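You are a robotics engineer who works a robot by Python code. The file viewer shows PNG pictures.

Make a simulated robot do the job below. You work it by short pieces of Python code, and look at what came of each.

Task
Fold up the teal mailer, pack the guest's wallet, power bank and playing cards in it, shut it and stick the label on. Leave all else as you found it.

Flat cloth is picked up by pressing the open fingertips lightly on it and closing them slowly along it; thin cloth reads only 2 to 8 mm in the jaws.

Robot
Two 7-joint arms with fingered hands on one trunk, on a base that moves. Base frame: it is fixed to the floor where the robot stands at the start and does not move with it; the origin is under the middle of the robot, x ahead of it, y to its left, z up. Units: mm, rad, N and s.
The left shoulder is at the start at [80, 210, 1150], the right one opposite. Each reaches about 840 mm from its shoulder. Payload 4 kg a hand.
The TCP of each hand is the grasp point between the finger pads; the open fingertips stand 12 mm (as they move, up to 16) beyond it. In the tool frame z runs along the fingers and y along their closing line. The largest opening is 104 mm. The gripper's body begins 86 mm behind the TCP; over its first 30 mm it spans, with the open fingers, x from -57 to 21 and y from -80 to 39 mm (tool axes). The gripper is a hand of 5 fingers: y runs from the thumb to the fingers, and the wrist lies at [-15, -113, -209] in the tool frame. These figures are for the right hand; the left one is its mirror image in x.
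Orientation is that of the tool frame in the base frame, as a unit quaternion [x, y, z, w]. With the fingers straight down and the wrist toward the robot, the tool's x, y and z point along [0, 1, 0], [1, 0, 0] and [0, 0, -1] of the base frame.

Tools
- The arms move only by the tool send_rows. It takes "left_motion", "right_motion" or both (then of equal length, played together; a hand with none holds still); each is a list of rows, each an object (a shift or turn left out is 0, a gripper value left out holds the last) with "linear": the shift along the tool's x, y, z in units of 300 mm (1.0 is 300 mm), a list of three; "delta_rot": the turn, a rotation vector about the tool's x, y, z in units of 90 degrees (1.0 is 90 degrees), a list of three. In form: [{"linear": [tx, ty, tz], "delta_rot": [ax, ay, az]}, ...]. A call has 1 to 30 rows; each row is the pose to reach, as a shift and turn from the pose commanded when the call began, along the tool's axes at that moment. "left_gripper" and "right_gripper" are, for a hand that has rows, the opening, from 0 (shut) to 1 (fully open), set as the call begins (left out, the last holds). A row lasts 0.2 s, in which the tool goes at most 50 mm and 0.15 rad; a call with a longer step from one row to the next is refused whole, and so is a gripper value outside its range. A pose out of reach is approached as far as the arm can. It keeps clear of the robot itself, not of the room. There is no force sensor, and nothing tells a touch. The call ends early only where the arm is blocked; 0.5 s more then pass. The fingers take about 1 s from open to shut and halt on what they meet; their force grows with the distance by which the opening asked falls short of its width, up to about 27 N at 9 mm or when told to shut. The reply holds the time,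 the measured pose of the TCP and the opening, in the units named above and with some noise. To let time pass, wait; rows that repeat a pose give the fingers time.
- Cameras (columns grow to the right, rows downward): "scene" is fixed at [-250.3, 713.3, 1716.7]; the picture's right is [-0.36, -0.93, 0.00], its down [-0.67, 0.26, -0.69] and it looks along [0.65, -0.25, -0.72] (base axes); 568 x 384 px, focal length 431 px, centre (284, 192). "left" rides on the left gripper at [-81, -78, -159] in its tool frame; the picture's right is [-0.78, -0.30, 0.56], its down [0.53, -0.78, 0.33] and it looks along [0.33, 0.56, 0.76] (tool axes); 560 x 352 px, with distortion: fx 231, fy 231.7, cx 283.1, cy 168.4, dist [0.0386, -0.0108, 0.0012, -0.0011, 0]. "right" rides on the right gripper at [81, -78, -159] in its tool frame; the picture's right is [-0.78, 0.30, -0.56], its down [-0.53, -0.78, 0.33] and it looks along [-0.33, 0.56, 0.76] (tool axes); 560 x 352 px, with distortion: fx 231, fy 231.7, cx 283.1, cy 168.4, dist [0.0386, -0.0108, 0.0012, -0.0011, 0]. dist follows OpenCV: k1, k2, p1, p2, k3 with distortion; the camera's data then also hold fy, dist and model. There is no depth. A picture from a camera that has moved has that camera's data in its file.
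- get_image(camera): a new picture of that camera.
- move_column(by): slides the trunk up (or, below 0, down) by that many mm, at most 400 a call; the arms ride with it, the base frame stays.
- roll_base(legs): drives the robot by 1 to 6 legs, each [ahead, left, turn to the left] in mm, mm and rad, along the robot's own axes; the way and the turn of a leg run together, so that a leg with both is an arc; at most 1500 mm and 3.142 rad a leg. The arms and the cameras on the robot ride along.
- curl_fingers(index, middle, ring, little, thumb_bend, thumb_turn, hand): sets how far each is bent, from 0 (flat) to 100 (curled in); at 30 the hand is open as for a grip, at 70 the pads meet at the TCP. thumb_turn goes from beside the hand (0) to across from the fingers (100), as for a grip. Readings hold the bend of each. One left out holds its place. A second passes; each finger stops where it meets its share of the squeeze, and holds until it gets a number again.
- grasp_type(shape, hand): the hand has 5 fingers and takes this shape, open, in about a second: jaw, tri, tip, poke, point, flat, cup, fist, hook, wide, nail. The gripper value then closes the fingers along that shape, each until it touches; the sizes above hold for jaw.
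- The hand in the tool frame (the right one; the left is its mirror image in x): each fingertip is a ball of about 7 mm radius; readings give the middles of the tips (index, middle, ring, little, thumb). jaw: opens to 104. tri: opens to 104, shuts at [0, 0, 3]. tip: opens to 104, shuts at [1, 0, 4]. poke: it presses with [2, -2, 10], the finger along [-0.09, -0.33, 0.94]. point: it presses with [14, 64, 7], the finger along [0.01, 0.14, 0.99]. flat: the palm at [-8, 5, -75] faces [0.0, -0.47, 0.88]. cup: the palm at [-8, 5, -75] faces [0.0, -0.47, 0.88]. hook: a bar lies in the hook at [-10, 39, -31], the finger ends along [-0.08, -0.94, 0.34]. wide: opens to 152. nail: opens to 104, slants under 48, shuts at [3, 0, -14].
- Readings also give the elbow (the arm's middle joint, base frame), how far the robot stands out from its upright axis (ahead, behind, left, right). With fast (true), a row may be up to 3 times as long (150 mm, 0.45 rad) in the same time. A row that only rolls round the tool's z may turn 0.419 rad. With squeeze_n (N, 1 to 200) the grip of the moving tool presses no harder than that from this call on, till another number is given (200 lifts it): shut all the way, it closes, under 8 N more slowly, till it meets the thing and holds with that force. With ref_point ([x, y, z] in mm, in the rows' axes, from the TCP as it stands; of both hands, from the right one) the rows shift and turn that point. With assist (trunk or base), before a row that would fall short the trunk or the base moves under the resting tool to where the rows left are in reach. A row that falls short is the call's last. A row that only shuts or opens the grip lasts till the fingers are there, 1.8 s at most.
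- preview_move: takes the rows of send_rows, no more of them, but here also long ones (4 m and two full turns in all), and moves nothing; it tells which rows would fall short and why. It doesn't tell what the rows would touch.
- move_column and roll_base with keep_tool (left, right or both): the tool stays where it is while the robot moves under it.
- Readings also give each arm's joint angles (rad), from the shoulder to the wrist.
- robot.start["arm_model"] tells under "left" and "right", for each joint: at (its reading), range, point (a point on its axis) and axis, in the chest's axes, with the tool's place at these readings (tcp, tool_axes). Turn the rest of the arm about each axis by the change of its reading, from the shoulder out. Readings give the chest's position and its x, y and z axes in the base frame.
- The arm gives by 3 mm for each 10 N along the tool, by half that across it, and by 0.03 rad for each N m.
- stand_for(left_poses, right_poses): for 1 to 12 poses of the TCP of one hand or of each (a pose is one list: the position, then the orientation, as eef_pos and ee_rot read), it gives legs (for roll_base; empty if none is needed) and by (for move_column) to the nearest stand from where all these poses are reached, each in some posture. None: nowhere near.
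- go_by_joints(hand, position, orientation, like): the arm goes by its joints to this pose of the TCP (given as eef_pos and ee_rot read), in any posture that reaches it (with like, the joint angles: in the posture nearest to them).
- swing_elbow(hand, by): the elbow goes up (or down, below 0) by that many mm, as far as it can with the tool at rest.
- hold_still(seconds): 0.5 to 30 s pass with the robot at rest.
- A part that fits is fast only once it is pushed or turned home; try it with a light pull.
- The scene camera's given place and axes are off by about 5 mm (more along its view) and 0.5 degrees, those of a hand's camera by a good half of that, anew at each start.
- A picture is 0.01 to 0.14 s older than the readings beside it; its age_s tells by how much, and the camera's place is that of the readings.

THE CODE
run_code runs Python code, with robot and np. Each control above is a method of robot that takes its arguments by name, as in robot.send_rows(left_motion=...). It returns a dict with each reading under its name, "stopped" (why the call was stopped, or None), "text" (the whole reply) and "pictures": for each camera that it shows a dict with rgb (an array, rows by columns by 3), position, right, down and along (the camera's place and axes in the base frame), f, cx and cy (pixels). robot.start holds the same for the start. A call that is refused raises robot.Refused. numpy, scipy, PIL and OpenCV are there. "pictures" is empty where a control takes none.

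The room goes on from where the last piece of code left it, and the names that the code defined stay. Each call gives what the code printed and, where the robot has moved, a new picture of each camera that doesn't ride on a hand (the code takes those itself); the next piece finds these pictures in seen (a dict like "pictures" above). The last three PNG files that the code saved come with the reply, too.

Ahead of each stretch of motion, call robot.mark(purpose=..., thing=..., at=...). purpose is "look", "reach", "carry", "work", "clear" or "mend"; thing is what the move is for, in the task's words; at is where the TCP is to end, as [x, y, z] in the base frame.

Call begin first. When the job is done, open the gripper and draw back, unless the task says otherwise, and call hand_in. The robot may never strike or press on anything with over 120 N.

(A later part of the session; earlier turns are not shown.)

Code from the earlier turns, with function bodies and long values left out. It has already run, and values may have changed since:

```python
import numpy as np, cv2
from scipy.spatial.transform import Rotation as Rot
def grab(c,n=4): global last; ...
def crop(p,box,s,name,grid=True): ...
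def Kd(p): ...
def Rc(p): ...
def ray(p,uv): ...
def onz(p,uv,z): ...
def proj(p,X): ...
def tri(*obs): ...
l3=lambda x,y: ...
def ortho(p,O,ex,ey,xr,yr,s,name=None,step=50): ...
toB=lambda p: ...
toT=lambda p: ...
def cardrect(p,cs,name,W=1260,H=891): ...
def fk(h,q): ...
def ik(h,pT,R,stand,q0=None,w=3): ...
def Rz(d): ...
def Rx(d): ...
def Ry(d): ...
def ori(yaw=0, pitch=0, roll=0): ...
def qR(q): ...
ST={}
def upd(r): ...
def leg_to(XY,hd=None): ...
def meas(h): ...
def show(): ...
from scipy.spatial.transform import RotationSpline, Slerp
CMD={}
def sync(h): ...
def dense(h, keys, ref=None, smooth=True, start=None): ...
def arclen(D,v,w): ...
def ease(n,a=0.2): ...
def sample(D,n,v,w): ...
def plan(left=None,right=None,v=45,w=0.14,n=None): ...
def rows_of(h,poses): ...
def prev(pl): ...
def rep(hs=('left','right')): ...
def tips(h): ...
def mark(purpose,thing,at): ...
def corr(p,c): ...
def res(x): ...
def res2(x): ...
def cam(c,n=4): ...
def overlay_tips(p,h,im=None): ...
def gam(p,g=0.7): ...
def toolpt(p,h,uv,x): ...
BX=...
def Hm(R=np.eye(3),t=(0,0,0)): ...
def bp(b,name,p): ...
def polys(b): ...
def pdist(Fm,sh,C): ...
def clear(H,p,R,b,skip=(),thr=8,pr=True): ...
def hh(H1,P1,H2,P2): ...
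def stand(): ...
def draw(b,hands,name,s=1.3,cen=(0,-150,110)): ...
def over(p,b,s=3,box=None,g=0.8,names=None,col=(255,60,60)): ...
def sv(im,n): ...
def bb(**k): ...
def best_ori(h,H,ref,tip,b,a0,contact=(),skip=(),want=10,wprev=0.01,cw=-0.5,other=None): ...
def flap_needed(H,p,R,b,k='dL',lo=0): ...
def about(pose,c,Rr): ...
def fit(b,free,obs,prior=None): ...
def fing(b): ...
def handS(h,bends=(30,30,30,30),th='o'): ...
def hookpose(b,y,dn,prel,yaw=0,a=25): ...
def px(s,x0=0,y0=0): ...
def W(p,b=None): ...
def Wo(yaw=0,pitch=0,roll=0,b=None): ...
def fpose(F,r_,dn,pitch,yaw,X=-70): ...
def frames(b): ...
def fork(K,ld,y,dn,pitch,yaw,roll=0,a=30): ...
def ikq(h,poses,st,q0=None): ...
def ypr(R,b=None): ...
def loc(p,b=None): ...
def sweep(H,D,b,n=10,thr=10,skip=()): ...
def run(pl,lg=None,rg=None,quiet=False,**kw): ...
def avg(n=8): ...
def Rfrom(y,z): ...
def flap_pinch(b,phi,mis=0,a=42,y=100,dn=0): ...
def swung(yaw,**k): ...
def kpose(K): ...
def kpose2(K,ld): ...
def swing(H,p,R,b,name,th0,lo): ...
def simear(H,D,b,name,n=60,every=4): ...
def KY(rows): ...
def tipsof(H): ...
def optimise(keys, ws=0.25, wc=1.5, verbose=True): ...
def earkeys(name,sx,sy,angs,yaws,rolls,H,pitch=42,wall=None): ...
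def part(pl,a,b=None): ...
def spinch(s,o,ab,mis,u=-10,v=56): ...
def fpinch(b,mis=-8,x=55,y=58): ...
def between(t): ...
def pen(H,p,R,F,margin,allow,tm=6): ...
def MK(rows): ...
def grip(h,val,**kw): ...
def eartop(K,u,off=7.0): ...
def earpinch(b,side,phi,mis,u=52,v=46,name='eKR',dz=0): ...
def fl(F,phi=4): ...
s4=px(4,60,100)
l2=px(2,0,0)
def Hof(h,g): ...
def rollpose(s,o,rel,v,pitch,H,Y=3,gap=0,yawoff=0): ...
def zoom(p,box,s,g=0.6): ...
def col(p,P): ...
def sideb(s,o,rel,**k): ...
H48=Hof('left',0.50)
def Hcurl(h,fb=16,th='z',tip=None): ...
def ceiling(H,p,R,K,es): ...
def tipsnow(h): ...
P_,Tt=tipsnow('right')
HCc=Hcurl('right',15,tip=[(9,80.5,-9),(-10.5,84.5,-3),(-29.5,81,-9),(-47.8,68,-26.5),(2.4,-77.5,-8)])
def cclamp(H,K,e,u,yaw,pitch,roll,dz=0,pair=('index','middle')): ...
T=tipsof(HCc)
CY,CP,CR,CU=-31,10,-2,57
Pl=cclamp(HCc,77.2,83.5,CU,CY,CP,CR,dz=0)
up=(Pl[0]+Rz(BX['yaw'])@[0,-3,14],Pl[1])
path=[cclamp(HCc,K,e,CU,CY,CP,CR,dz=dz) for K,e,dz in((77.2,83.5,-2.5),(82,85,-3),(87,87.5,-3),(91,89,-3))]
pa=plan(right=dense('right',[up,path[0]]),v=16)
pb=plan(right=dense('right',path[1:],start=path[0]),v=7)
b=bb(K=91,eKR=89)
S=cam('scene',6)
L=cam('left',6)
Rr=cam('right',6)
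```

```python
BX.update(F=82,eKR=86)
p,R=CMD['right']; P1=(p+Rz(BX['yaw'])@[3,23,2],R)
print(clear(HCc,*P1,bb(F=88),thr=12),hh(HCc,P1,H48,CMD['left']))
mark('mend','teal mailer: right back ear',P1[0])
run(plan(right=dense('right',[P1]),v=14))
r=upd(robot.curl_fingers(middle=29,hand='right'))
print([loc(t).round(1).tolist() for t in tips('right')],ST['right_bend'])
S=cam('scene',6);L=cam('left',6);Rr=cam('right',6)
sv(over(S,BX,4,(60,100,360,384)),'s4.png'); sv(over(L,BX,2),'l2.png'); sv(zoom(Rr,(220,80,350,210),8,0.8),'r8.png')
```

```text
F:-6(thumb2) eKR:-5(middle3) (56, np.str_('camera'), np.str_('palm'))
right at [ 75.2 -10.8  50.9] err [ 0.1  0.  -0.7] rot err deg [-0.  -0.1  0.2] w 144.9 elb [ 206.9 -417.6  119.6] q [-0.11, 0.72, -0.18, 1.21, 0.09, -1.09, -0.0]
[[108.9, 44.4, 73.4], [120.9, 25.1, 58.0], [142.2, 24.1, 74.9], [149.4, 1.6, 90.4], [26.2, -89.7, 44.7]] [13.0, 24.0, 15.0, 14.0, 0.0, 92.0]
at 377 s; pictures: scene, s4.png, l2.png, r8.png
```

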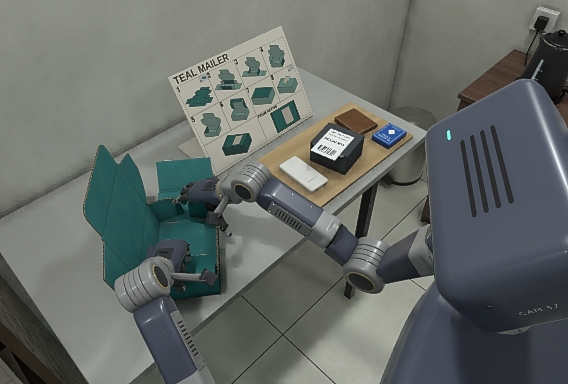

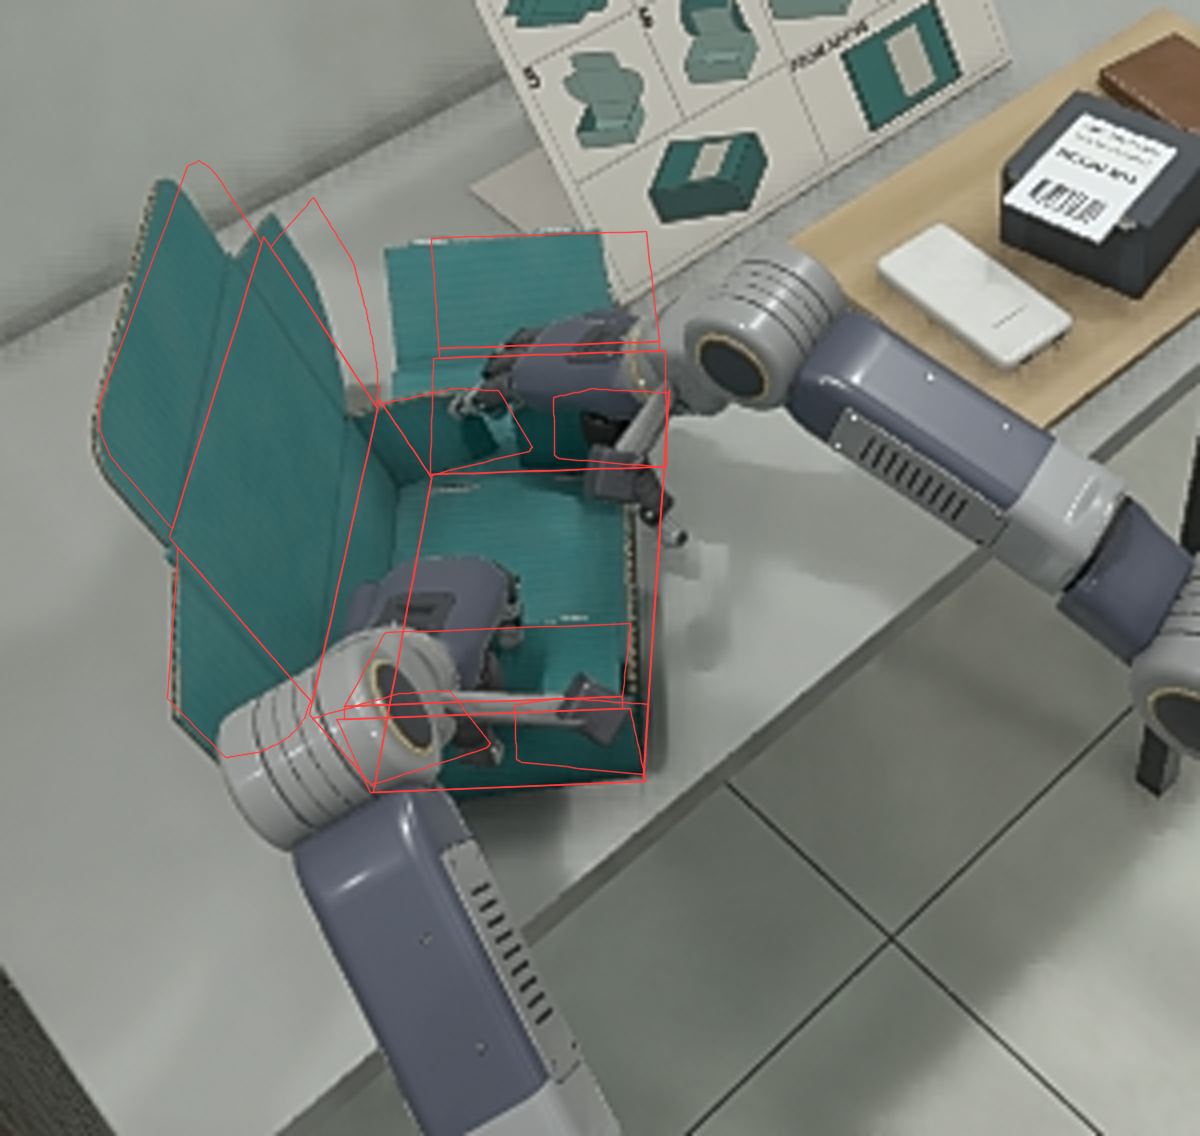

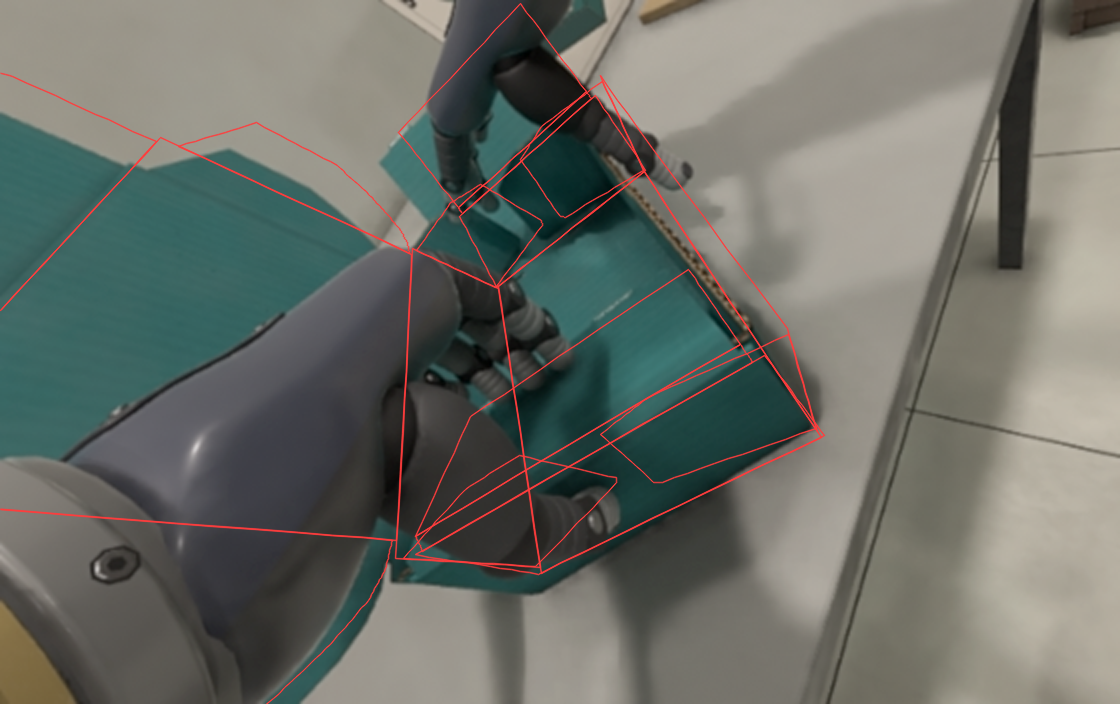

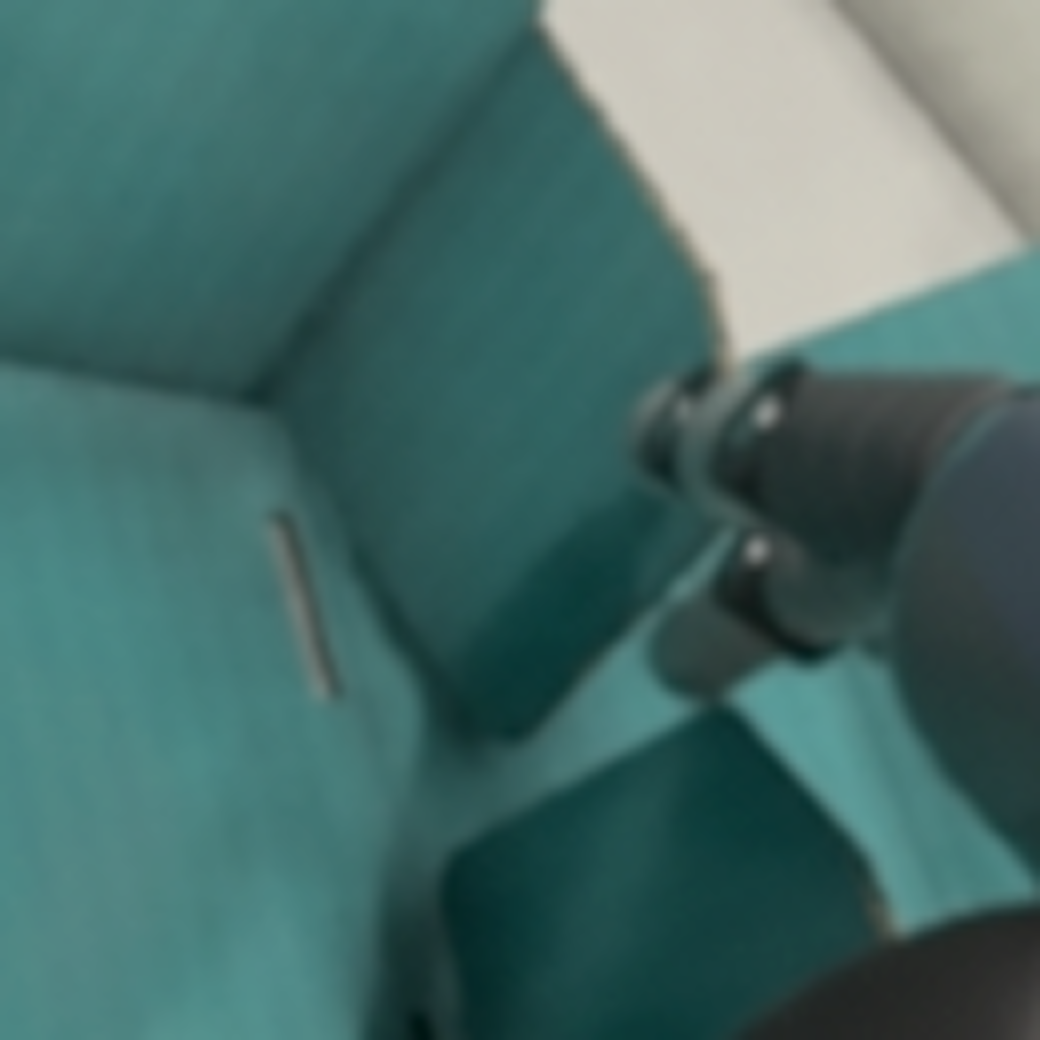

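```python
Rr=cam('right',6)
r8=px(8,220,80)
obs=[(S,'iR',(-70.5,77),s4(385,248)),(S,'iR',(70.5,77),s4(600,234)),(S,'dR',(70,117),s4(270,213)),(S,'dL',(-70,117),s4(174,714)),(S,'floor',(115,76.5),s4(397,486)),(L,'oL',(76,0),l2(538,592)),(L,'oL',(-76,0),l2(819,428)),(L,'F',(115,79),l2(752,340)),(Rr,'floor',(115,76.5),r8(272,403)),(Rr,'eKR',(48,72),r8(712,275)),(Rr,'eKR',(70.5,4.5),r8(520,742)),(Rr,'eFR',(-72,62),r8(725,708))]
b=fit(bb(F=91,yaw=52),['x','y','yaw','K','F','eKR','eFR'],obs)
sv(over(S,b,4,(60,100,360,384)),'s4.png'); sv(over(L,b,2),'l2.png'); sv(over(Rr,b,2),'r2.png')
print([loc(t,b).round(1).tolist() for t in tips('right')]); print([loc(t,b).round(1).tolist() for t in tips('left')]); print(ST['right_fingertips'],loc(CMD['right'][0],b),ypr(CMD['right'][1],b))
```

```text
{'x': -7.5, 'y': -45.1, 'yaw': 51.6, 'K': 77.4, 'F': 89.0, 'eKR': 79.5, 'eFR': 87.0} rms 1.03
[[115.1, 25.5, 73.4], [125.5, 5.2, 58.0], [146.6, 2.6, 74.9], [152.0, -20.5, 90.4], [21.6, -101.4, 44.7]]
[[-59.8, -11.0, 71.1], [-58.7, 6.1, 71.8], [-58.3, 22.7, 75.2], [-56.6, 38.4, 87.2], [-125.0, 0.7, 61.2]]
[[9.5, 80.6, -8.9], [-10.2, 67.6, 5.1], [-29.5, 80.4, -9.1], [-47.8, 67.6, -26.4], [12.5, -79.5, -8.3]] [ 78.1 -43.5  51.6] [-35.7  10.   -2. ]
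at 377 s; pictures: s4.png, l2.png, r2.png
```

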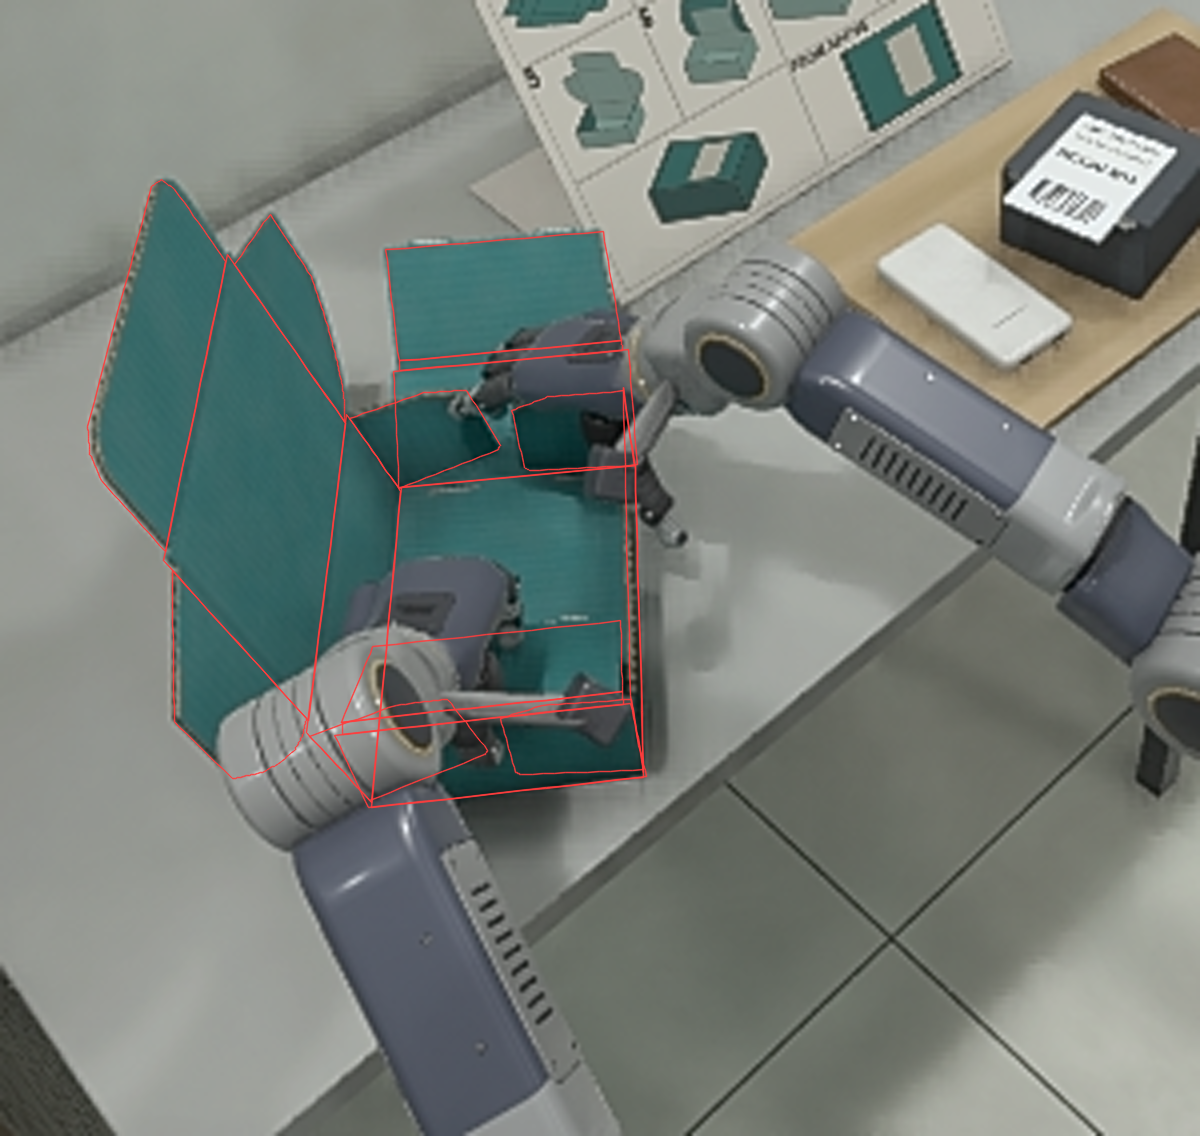

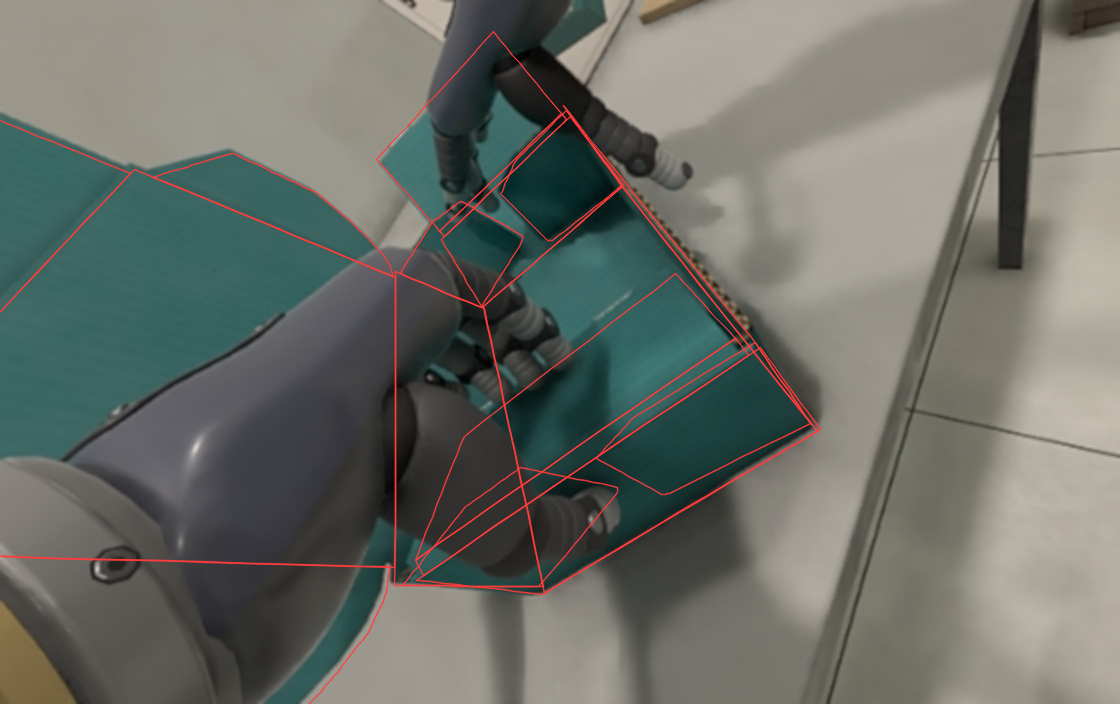

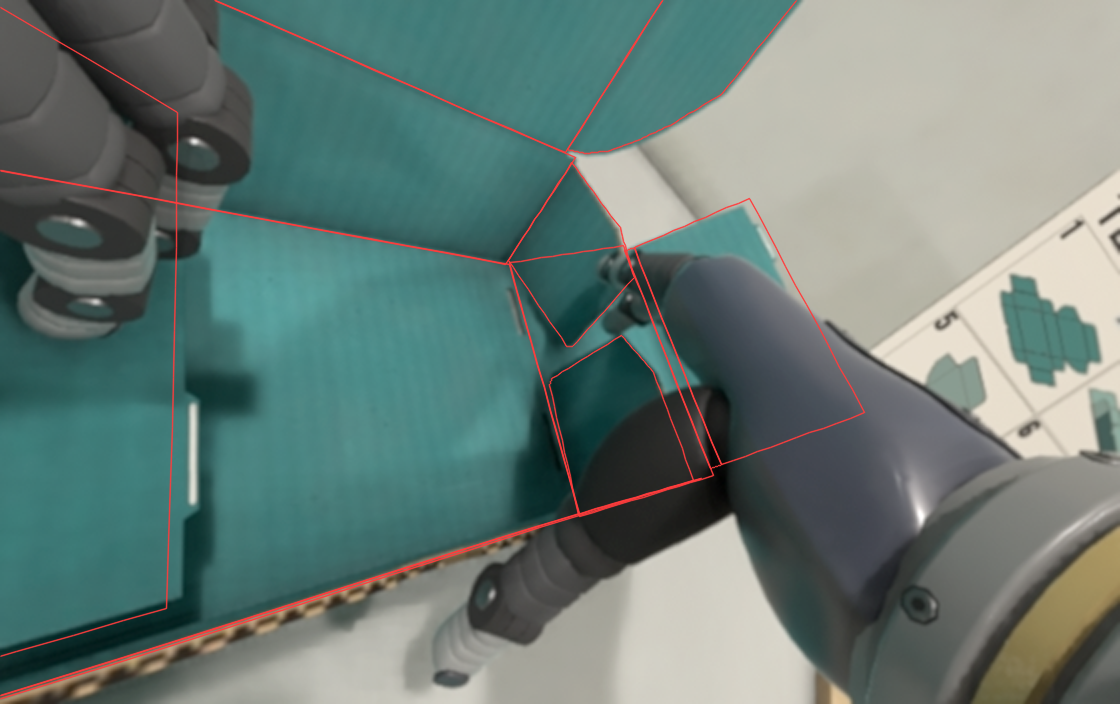

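```python
BX.update(b); BX.update(F=83,eKR=83)
T=tipsof(HCc)
for yaw in (-28,-25,-22):
    P=cclamp(HCc,77.4,83,44,yaw,-1,-4,dz=-12); print(yaw,[loc(P[0]+P[1]@T[k][:3]).round(0).tolist() for k in('index','middle','ring','thumb')],clear(HCc,*P,BX,thr=12),hh(HCc,P,H48,CMD['left']))
CY,CP,CR,CU=-24,-1,-4,44
Pp=cclamp(HCc,77.4,83,CU,CY,CP,CR,dz=8)
p,R=CMD['right']; ref=(T['index'][:3]+T['middle'][:3])/2
Rm=Slerp([0,1],Rot.from_matrix([R,Pp[1]]))
c0=p+R@ref; c1=Pp[0]+Pp[1]@ref; print(loc(c0),loc(c1))
D=dense('right',[(c0+Rz(BX['yaw'])@[1,1,18],Rm(0.55).as_matrix()),(c1,Pp[1])],ref=ref); sweep(HCc,D,BX,n=9,thr=10)
mark('mend','teal mailer: right back ear',Pp[0])
r=upd(robot.curl_fingers(middle=15,thumb_turn=100,hand='right'))
run(plan(right=D,v=20,w=0.1))
print([loc(t).round(1).tolist() for t in tips('right')],ST['right_bend'],ST['right_fingertips'])
S=cam('scene',6);L=cam('left',6);Rr=cam('right',6)
sv(over(S,BX,4,(60,100,360,384)),'s4.png'); sv(over(L,BX,2),'l2.png'); sv(over(Rr,BX,8,(220,80,350,210),names=('eKR','eFR','K')),'r8o.png')
```

```text
-28 [[111.0, 53.0, 76.0], [130.0, 47.0, 72.0], [145.0, 35.0, 79.0], [42.0, -90.0, 79.0]] F:-5(thumb3) eKR:-4(middle3) (68, np.str_('camera'), np.str_('palm'))
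-25 [[111.0, 52.0, 76.0], [130.0, 47.0, 72.0], [146.0, 36.0, 79.0], [50.0, -94.0, 79.0]] F:-3(thumb3) eKR:-4(middle3) (74, np.str_('camera'), np.str_('palm'))
-22 [[110.0, 52.0, 76.0], [130.0, 48.0, 72.0], [146.0, 38.0, 79.0], [57.0, -97.0, 79.0]] F:0(thumb3) eKR:-3(middle3) (80, np.str_('camera'), np.str_('palm'))
[125.   21.6  71.9] [120.4  49.6  94. ]
   0 [ 78. -43.  52.] F:-0(thumb2) eKR:-0(index3)
   50 [ 80. -45.  59.] F:4(thumb2) eKR:-0(index3)
   100 [ 81. -46.  66.] F:8(thumb2) eKR:1(index3)
   150 [ 83. -47.  72.] eKR:4(index3)
   200 [ 85. -48.  77.] eKR:6(index3)
   249 [ 87. -48.  80.] eKR:7(index3)
   299 [ 87. -43.  84.] eKR:8(index3)
   349 [ 87. -35.  87.] eKR:7(middle3)
   399 [ 86. -26.  89.] eKR:5(middle3)
right at [65.8  7.7 90. ] err [-0.4  0.9  0.6] rot err deg [-0.1 -0.1 -0.1] w 144.5 elb [ 197.7 -355.7  184. ] q [-0.12, 1.01, -0.19, 0.92, 0.23, -1.29, -0.22]
[[111.4, 53.0, 97.7], [131.2, 48.6, 92.2], [146.2, 37.0, 99.5], [156.6, 18.6, 118.3], [55.4, -95.3, 99.8]] [14.0, 15.0, 15.0, 14.0, 0.0, 100.0] [[8.8, 80.8, -10.0], [-10.6, 85.0, -3.2], [-29.5, 80.4, -9.1], [-47.8, 67.6, -26.4], [-0.8, -77.4, -8.2]]
at 380 s; pictures: scene, s4.png, l2.png, r8o.png
```

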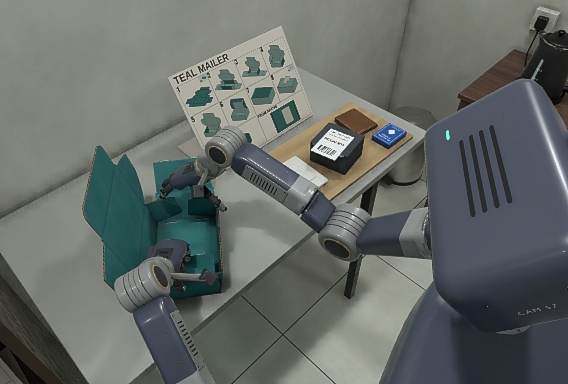

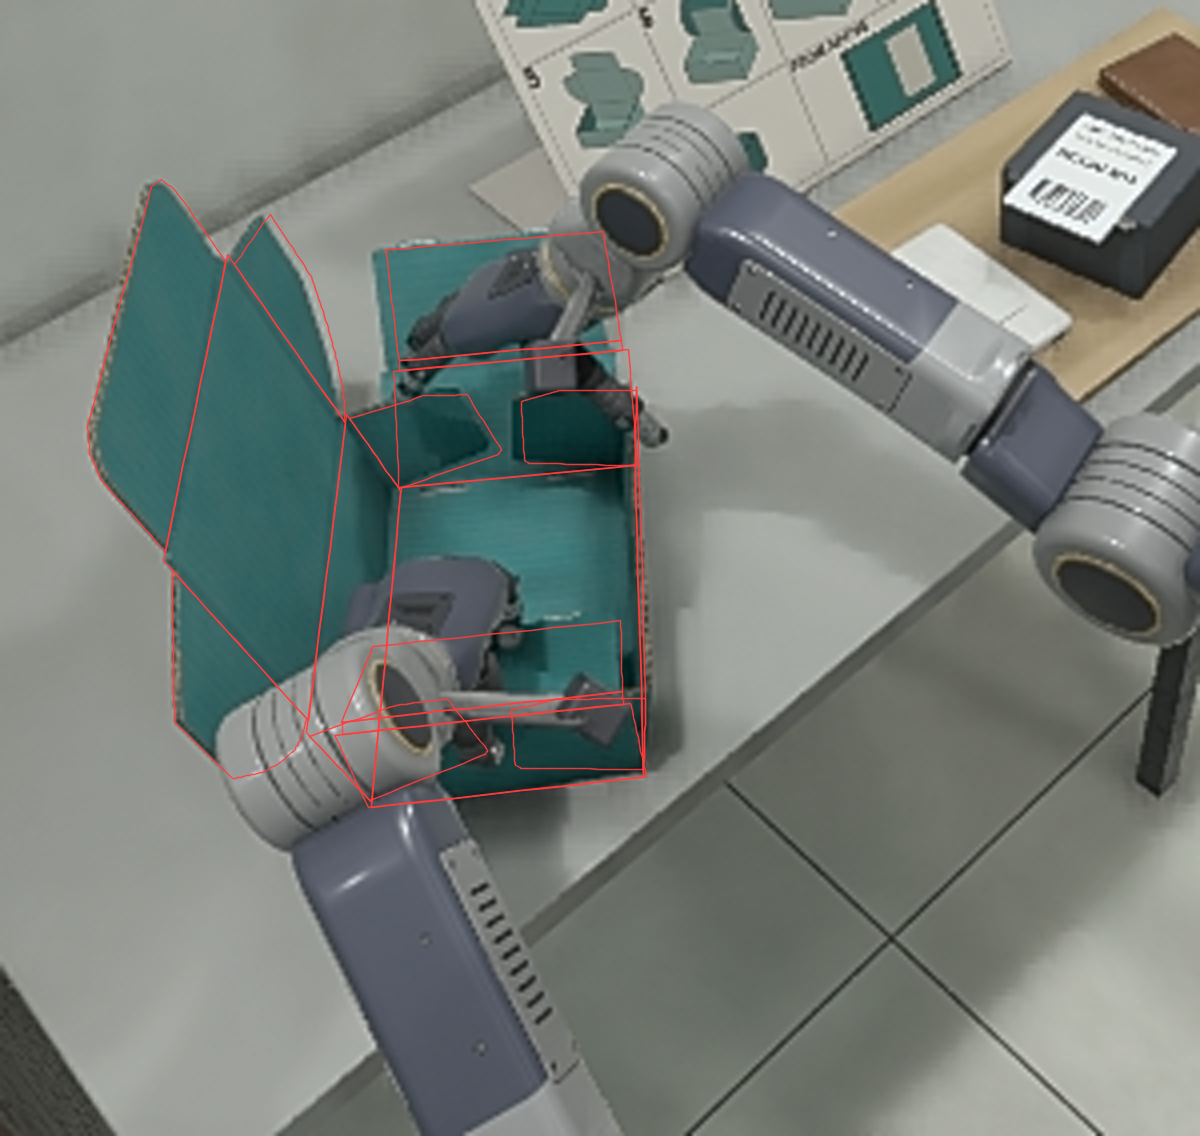

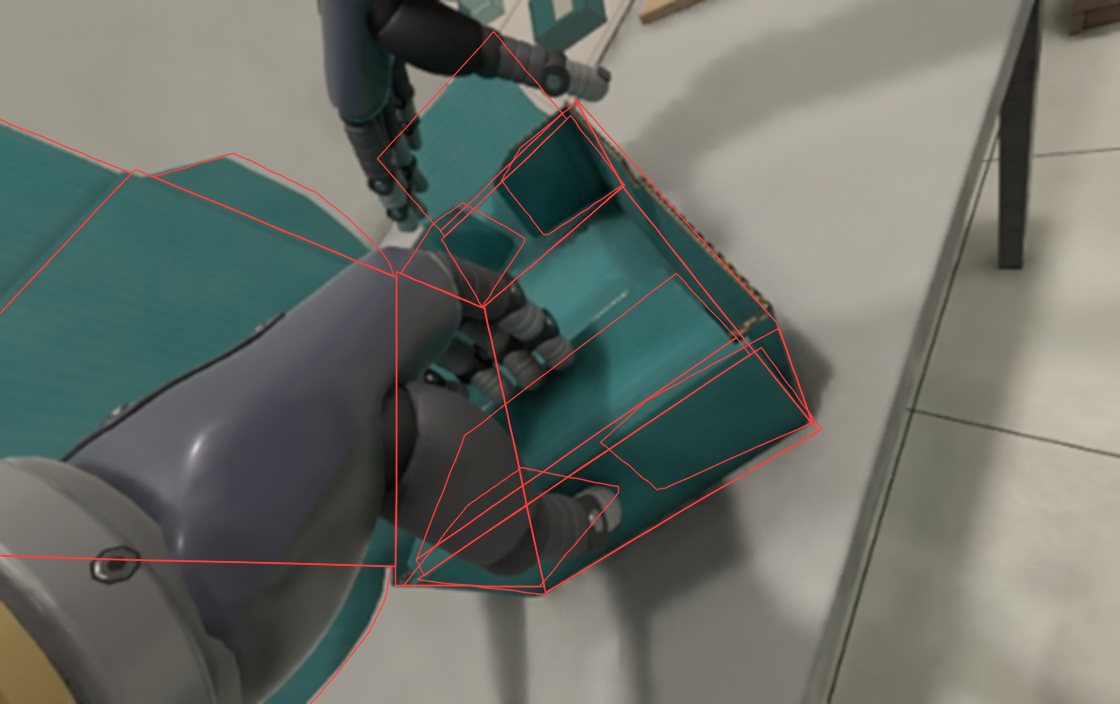

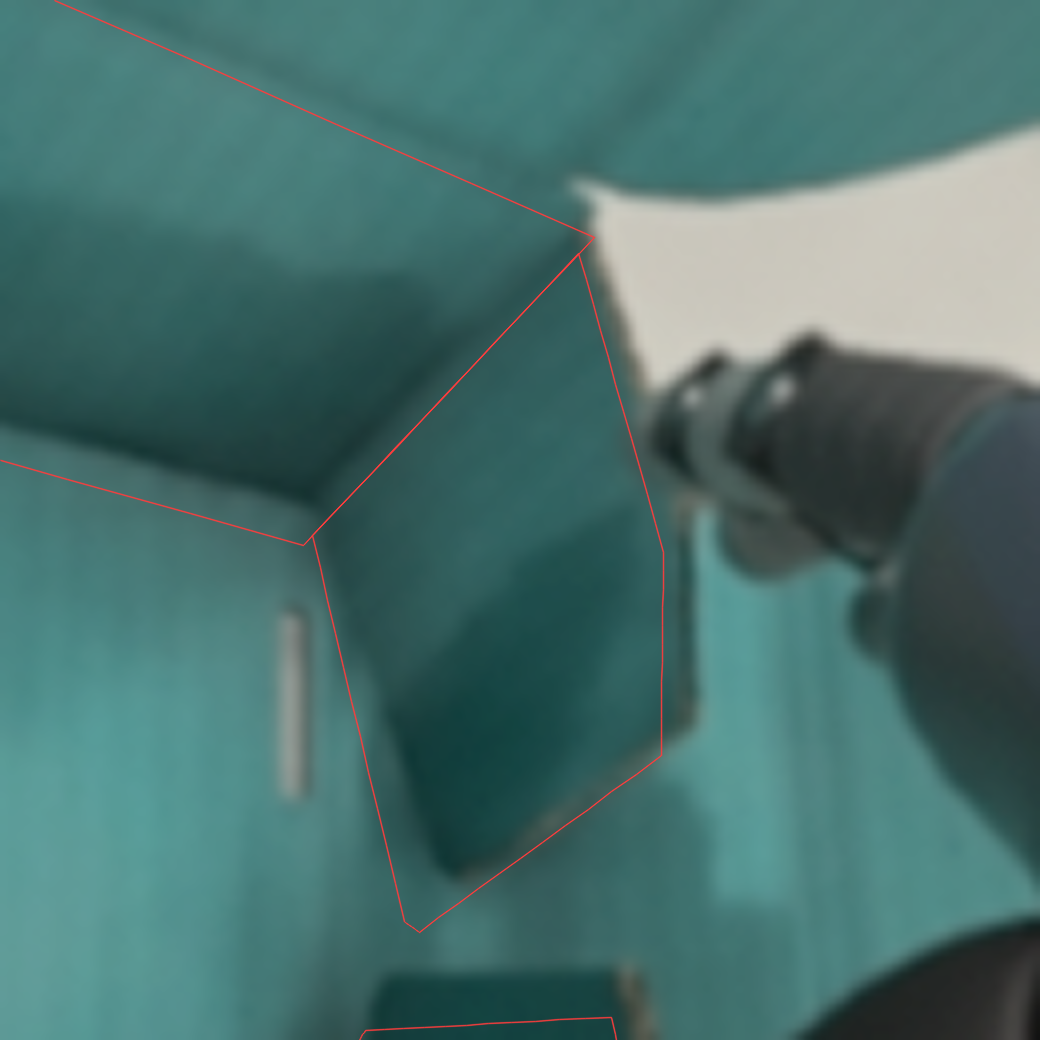

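```python
obs=[(S,'iR',(-70.5,77),s4(372,252)),(S,'dR',(70,117),s4(263,217)),(S,'dL',(-70,117),s4(175,717)),(S,'floor',(115,76.5),s4(389,488)),(L,'oL',(76,0),l2(542,594)),(L,'oL',(-76,0),l2(815,425)),(L,'F',(115,79),l2(773,312)),(Rr,'floor',(114,75.6),r8(315,500)),(Rr,'eKR',(72,61),r8(697,718)),(Rr,'eKR',(70.5,4.5),r8(455,882)),(Rr,'eFR',(-72,61),r8(630,972)),(Rr,'K',(114,78),r8(595,205))]
b=fit(BX,['x','y','yaw','K','F','eKR','eFR'],obs); BX.update(b)
print([loc(t).round(1).tolist() for t in tips('right')], loc(bp(BX,'eKR',(44,72,0))))
CY,CP,CR,CU=-24,-1,-4,45
Pc=cclamp(HCc,BX['K'],BX['eKR'],CU,CY,CP,CR,dz=-12)
print([loc(Pc[0]+Pc[1]@T[k][:3]).round(0).tolist() for k in('index','middle','ring','thumb')],clear(HCc,*Pc,BX,thr=12))
sv(over(Rr,BX,8,(220,80,350,210),names=('eKR','eFR','K')),'r8o.png')
```

```text
{'x': -9.6, 'y': -40.7, 'yaw': 52.9, 'K': 78.2, 'F': 80.8, 'eKR': 77.2, 'eFR': 87.3} rms 0.99
[[110.4, 46.1, 97.7], [130.0, 41.3, 92.2], [144.7, 29.3, 99.5], [154.8, 10.8, 118.3], [51.0, -100.8, 99.8]] [124.7  49.2  80.7]
[[115.0, 51.0, 76.0], [135.0, 46.0, 71.0], [150.0, 35.0, 79.0], [57.0, -96.0, 78.0]] F:-3(thumb3) eKR:-4(middle3)
at 380 s; pictures: r8o.png
```

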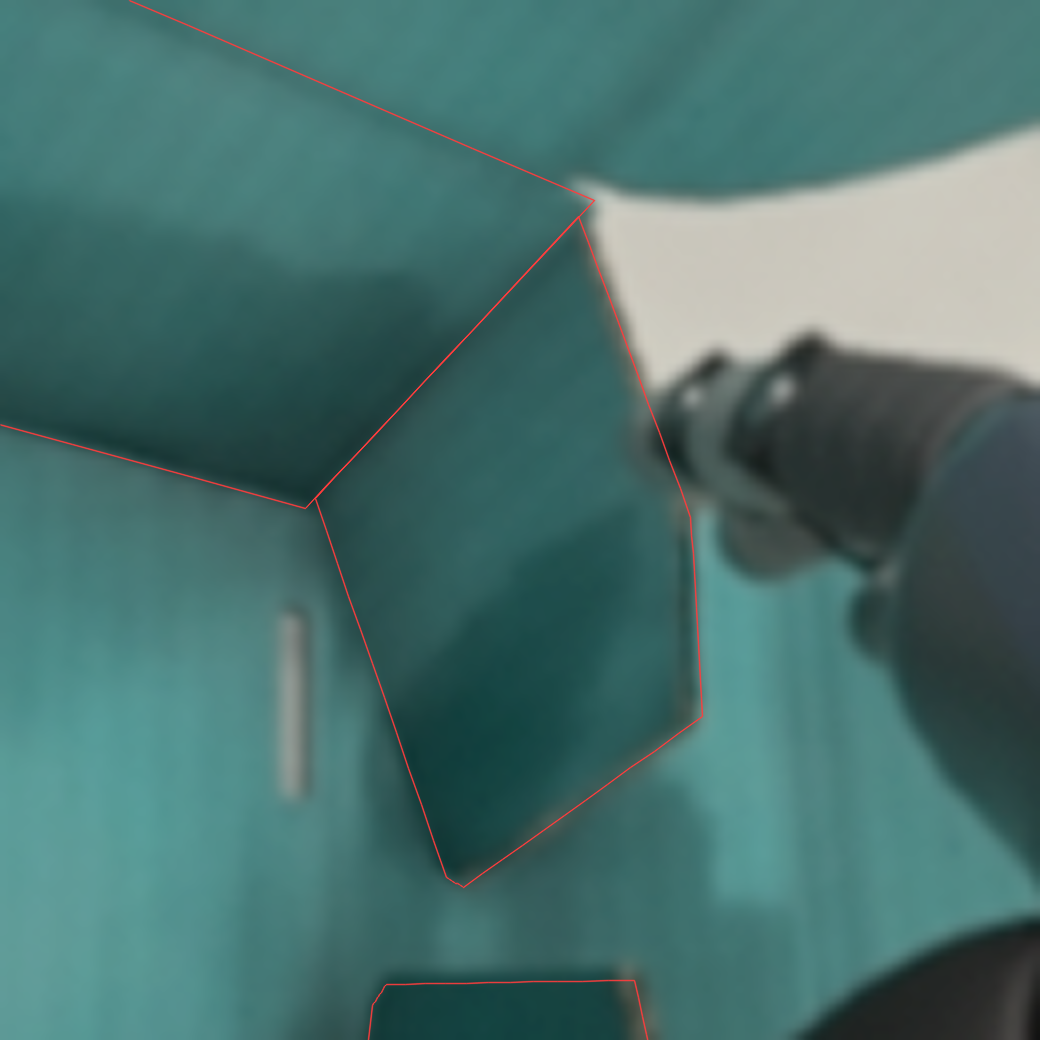

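```python
CU=46
Pc=cclamp(HCc,BX['K'],BX['eKR']+1.5,CU,CY,CP,CR,dz=-12)
Pm=(Pc[0]+[0,0,14],Pc[1])
mark('mend','teal mailer: right back ear',Pc[0])
run(plan(right=dense('right',[Pm,Pc]),v=10))
print([loc(t).round(1).tolist() for t in tips('right')],ST['right_bend'])
Rr=cam('right',2); sv(over(Rr,BX,8,(220,80,350,210),names=('eKR','eFR','K')),'r8a.png')
r=upd(robot.curl_fingers(middle=26,hand='right')); rep(['right'])
print([loc(t).round(1).tolist() for t in tips('right')],ST['right_bend'],ST['right_fingertips'])
S=cam('scene',4);Rr=cam('right',4)
sv(over(S,BX,4,(60,100,360,384)),'s4.png'); sv(over(Rr,BX,8,(220,80,350,210),names=('eKR','eFR','K')),'r8o.png')
```

```text
right at [66.  15.2 69.4] err [-1.2  1.   0.2] rot err deg [-0.1 -0.2  0.3] w 144.3 elb [ 197.7 -355.7  184.6] q [-0.11, 1.01, -0.18, 0.85, 0.25, -1.22, -0.27]
[[114.2, 51.3, 75.9], [133.9, 47.0, 71.6], [149.0, 35.5, 79.0], [159.5, 17.2, 97.8], [59.1, -97.4, 79.2]] [14.0, 15.0, 15.0, 14.0, 0.0, 100.0]
right at [66.9 14.9 66.4] err [-0.3  0.8 -2.8] rot err deg [-0.5 -0.3  0.4] w 145.8 elb [ 197.1 -354.2  181. ] q [-0.11, 1.0, -0.18, 0.85, 0.26, -1.22, -0.28]
[[116.9, 51.0, 74.7], [128.2, 29.9, 64.6], [149.2, 34.8, 75.3], [159.9, 16.7, 94.2], [62.4, -99.2, 76.4]] [11.0, 25.0, 15.0, 14.0, 1.0, 100.0] [[6.6, 82.3, -11.0], [-11.5, 67.8, 0.8], [-29.5, 80.4, -9.1], [-47.8, 67.6, -26.4], [-3.7, -77.1, -7.6]]
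at 383 s; pictures: scene, r8a.png, s4.png, r8o.png
```

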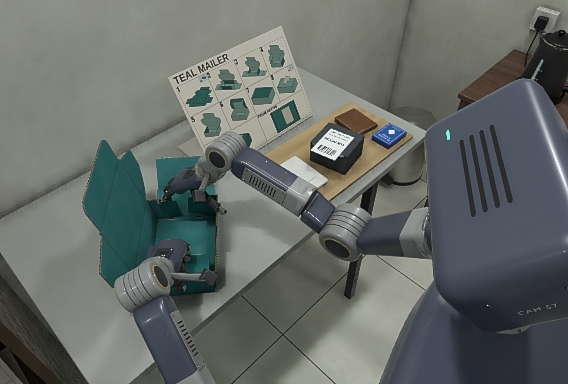

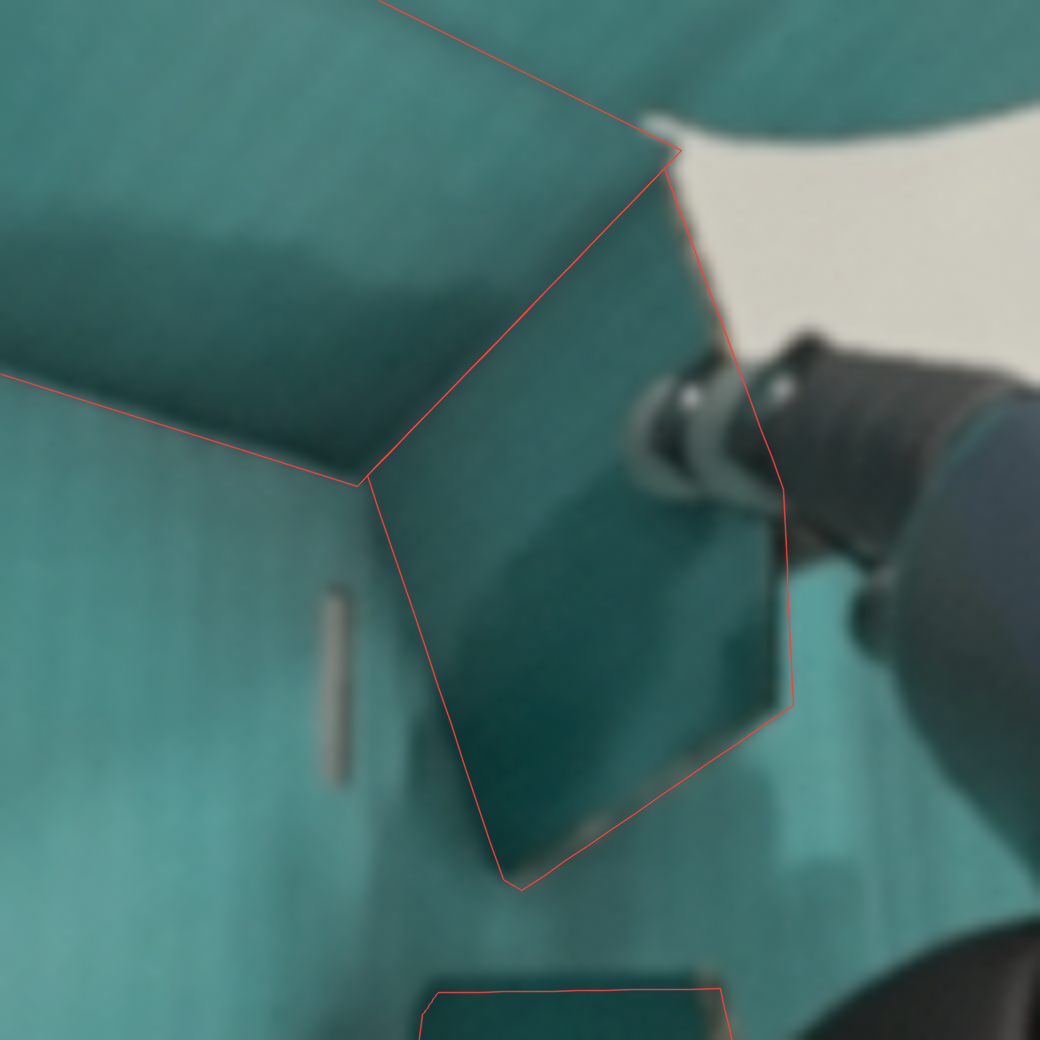

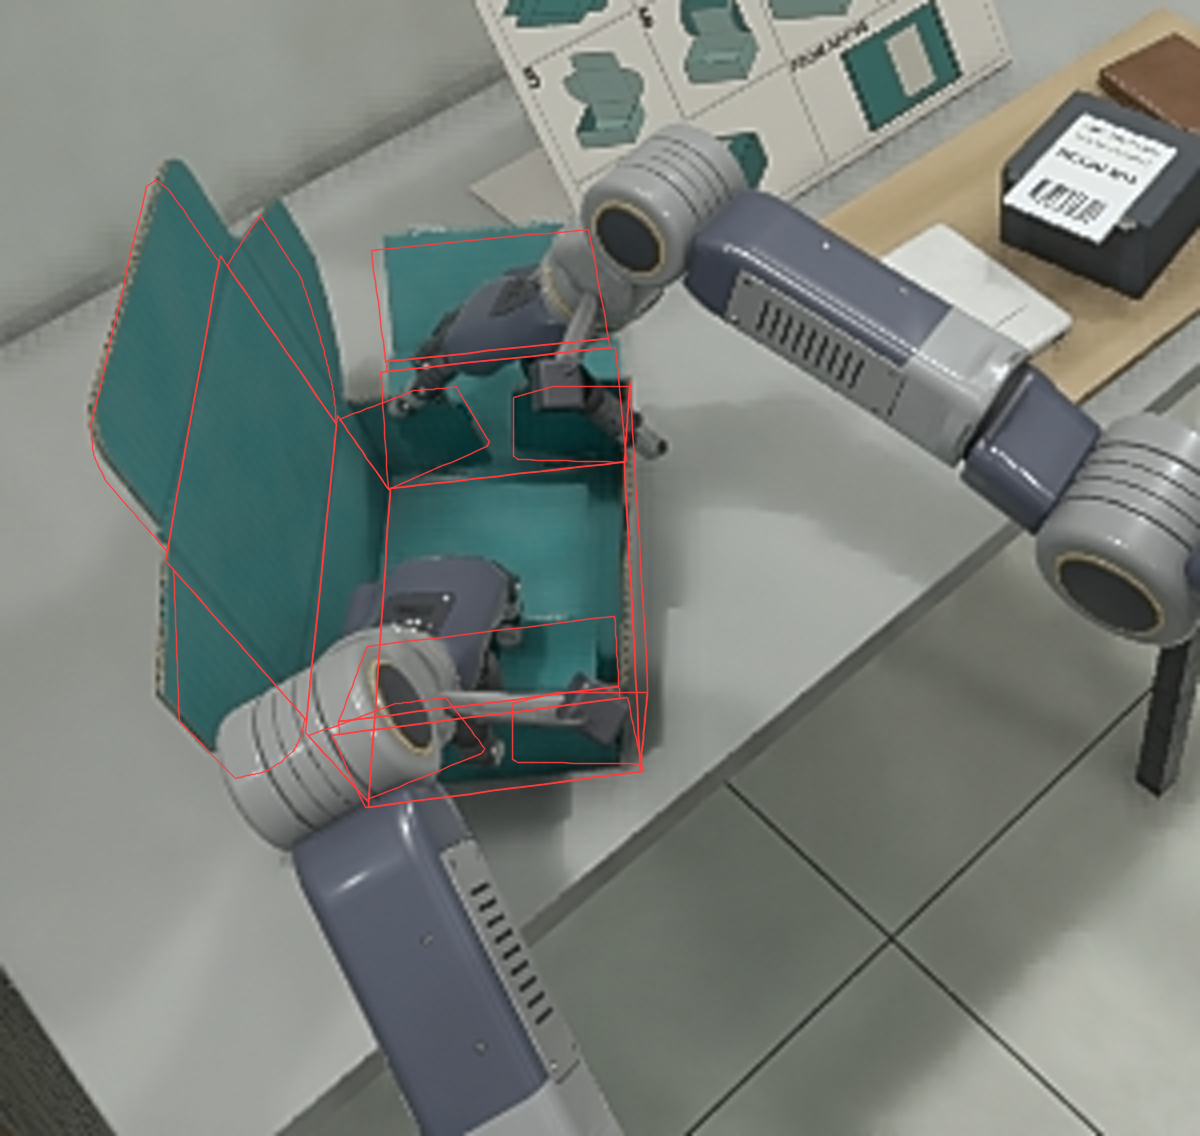

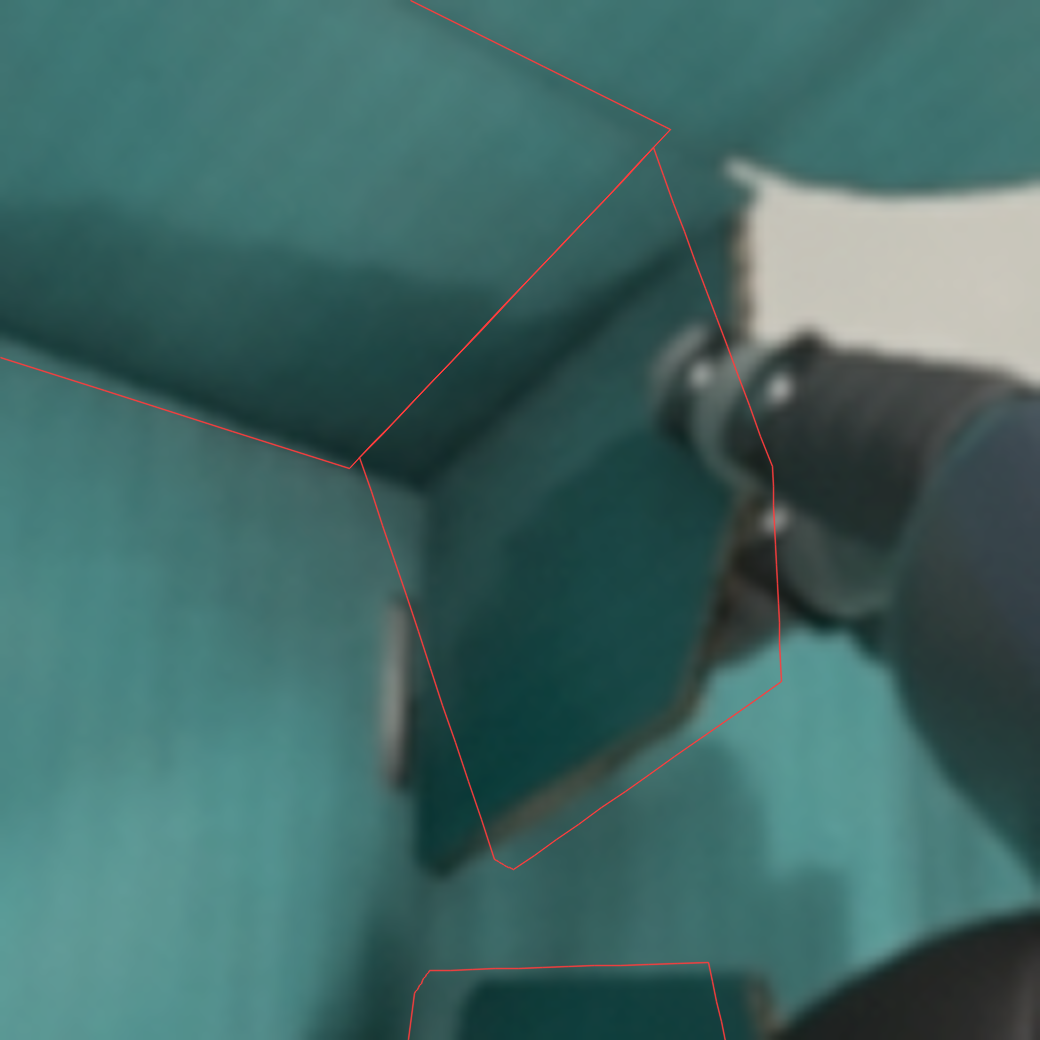

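```python
L=cam('left',4); Rr=cam('right',4)
obs=[(S,'iR',(-70.5,77),s4(383,237)),(S,'dR',(70,117),s4(276,198)),(S,'dL',(-70,117),s4(158,695)),(S,'floor',(115,76.5),s4(388,478)),(Rr,'floor',(114,75.6),r8(425,487)),(Rr,'eKR',(72,61),r8(688,712)),(Rr,'eKR',(70.5,4.5),r8(438,878)),(Rr,'eFR',(-72,61),r8(757,978)),(Rr,'K',(114,78),r8(748,192))]
b=fit(BX,['x','y','yaw','K','F','eKR'],obs)
sv(over(S,b,4,(60,100,360,384)),'s4.png'); sv(over(L,b,2),'l2.png'); sv(over(Rr,b,2),'r2.png')
print([loc(t,b).round(1).tolist() for t in tips('right')]); print([loc(t,b).round(1).tolist() for t in tips('left')]); show()
```

```text
{'x': -10.0, 'y': -29.2, 'yaw': 49.3, 'K': 80.5, 'F': 80.1, 'eKR': 93.4} rms 0.73
[[105.0, 50.5, 74.7], [117.6, 30.1, 64.6], [138.3, 36.3, 75.3], [150.1, 18.9, 94.2], [60.1, -102.8, 76.4]]
[[-70.2, -25.3, 71.9], [-69.9, -7.4, 72.4], [-70.1, 8.4, 76.1], [-69.1, 24.2, 88.1], [-135.4, -15.2, 61.9]]
base [  16.  -681.3] 0.42 chest z 358.0
left [ -64.3 -118.5   70.6] w 52.9 elb [-226.2 -467.7   92. ] q [0.188, 0.541, -0.342, 1.58, 0.604, -1.358, -0.485]
right [66.9 14.9 66.4] w 145.8 elb [ 197.1 -354.2  181. ] q [-0.113, 1.004, -0.185, 0.852, 0.257, -1.223, -0.276]
at 383 s; pictures: s4.png, l2.png, r2.png
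```

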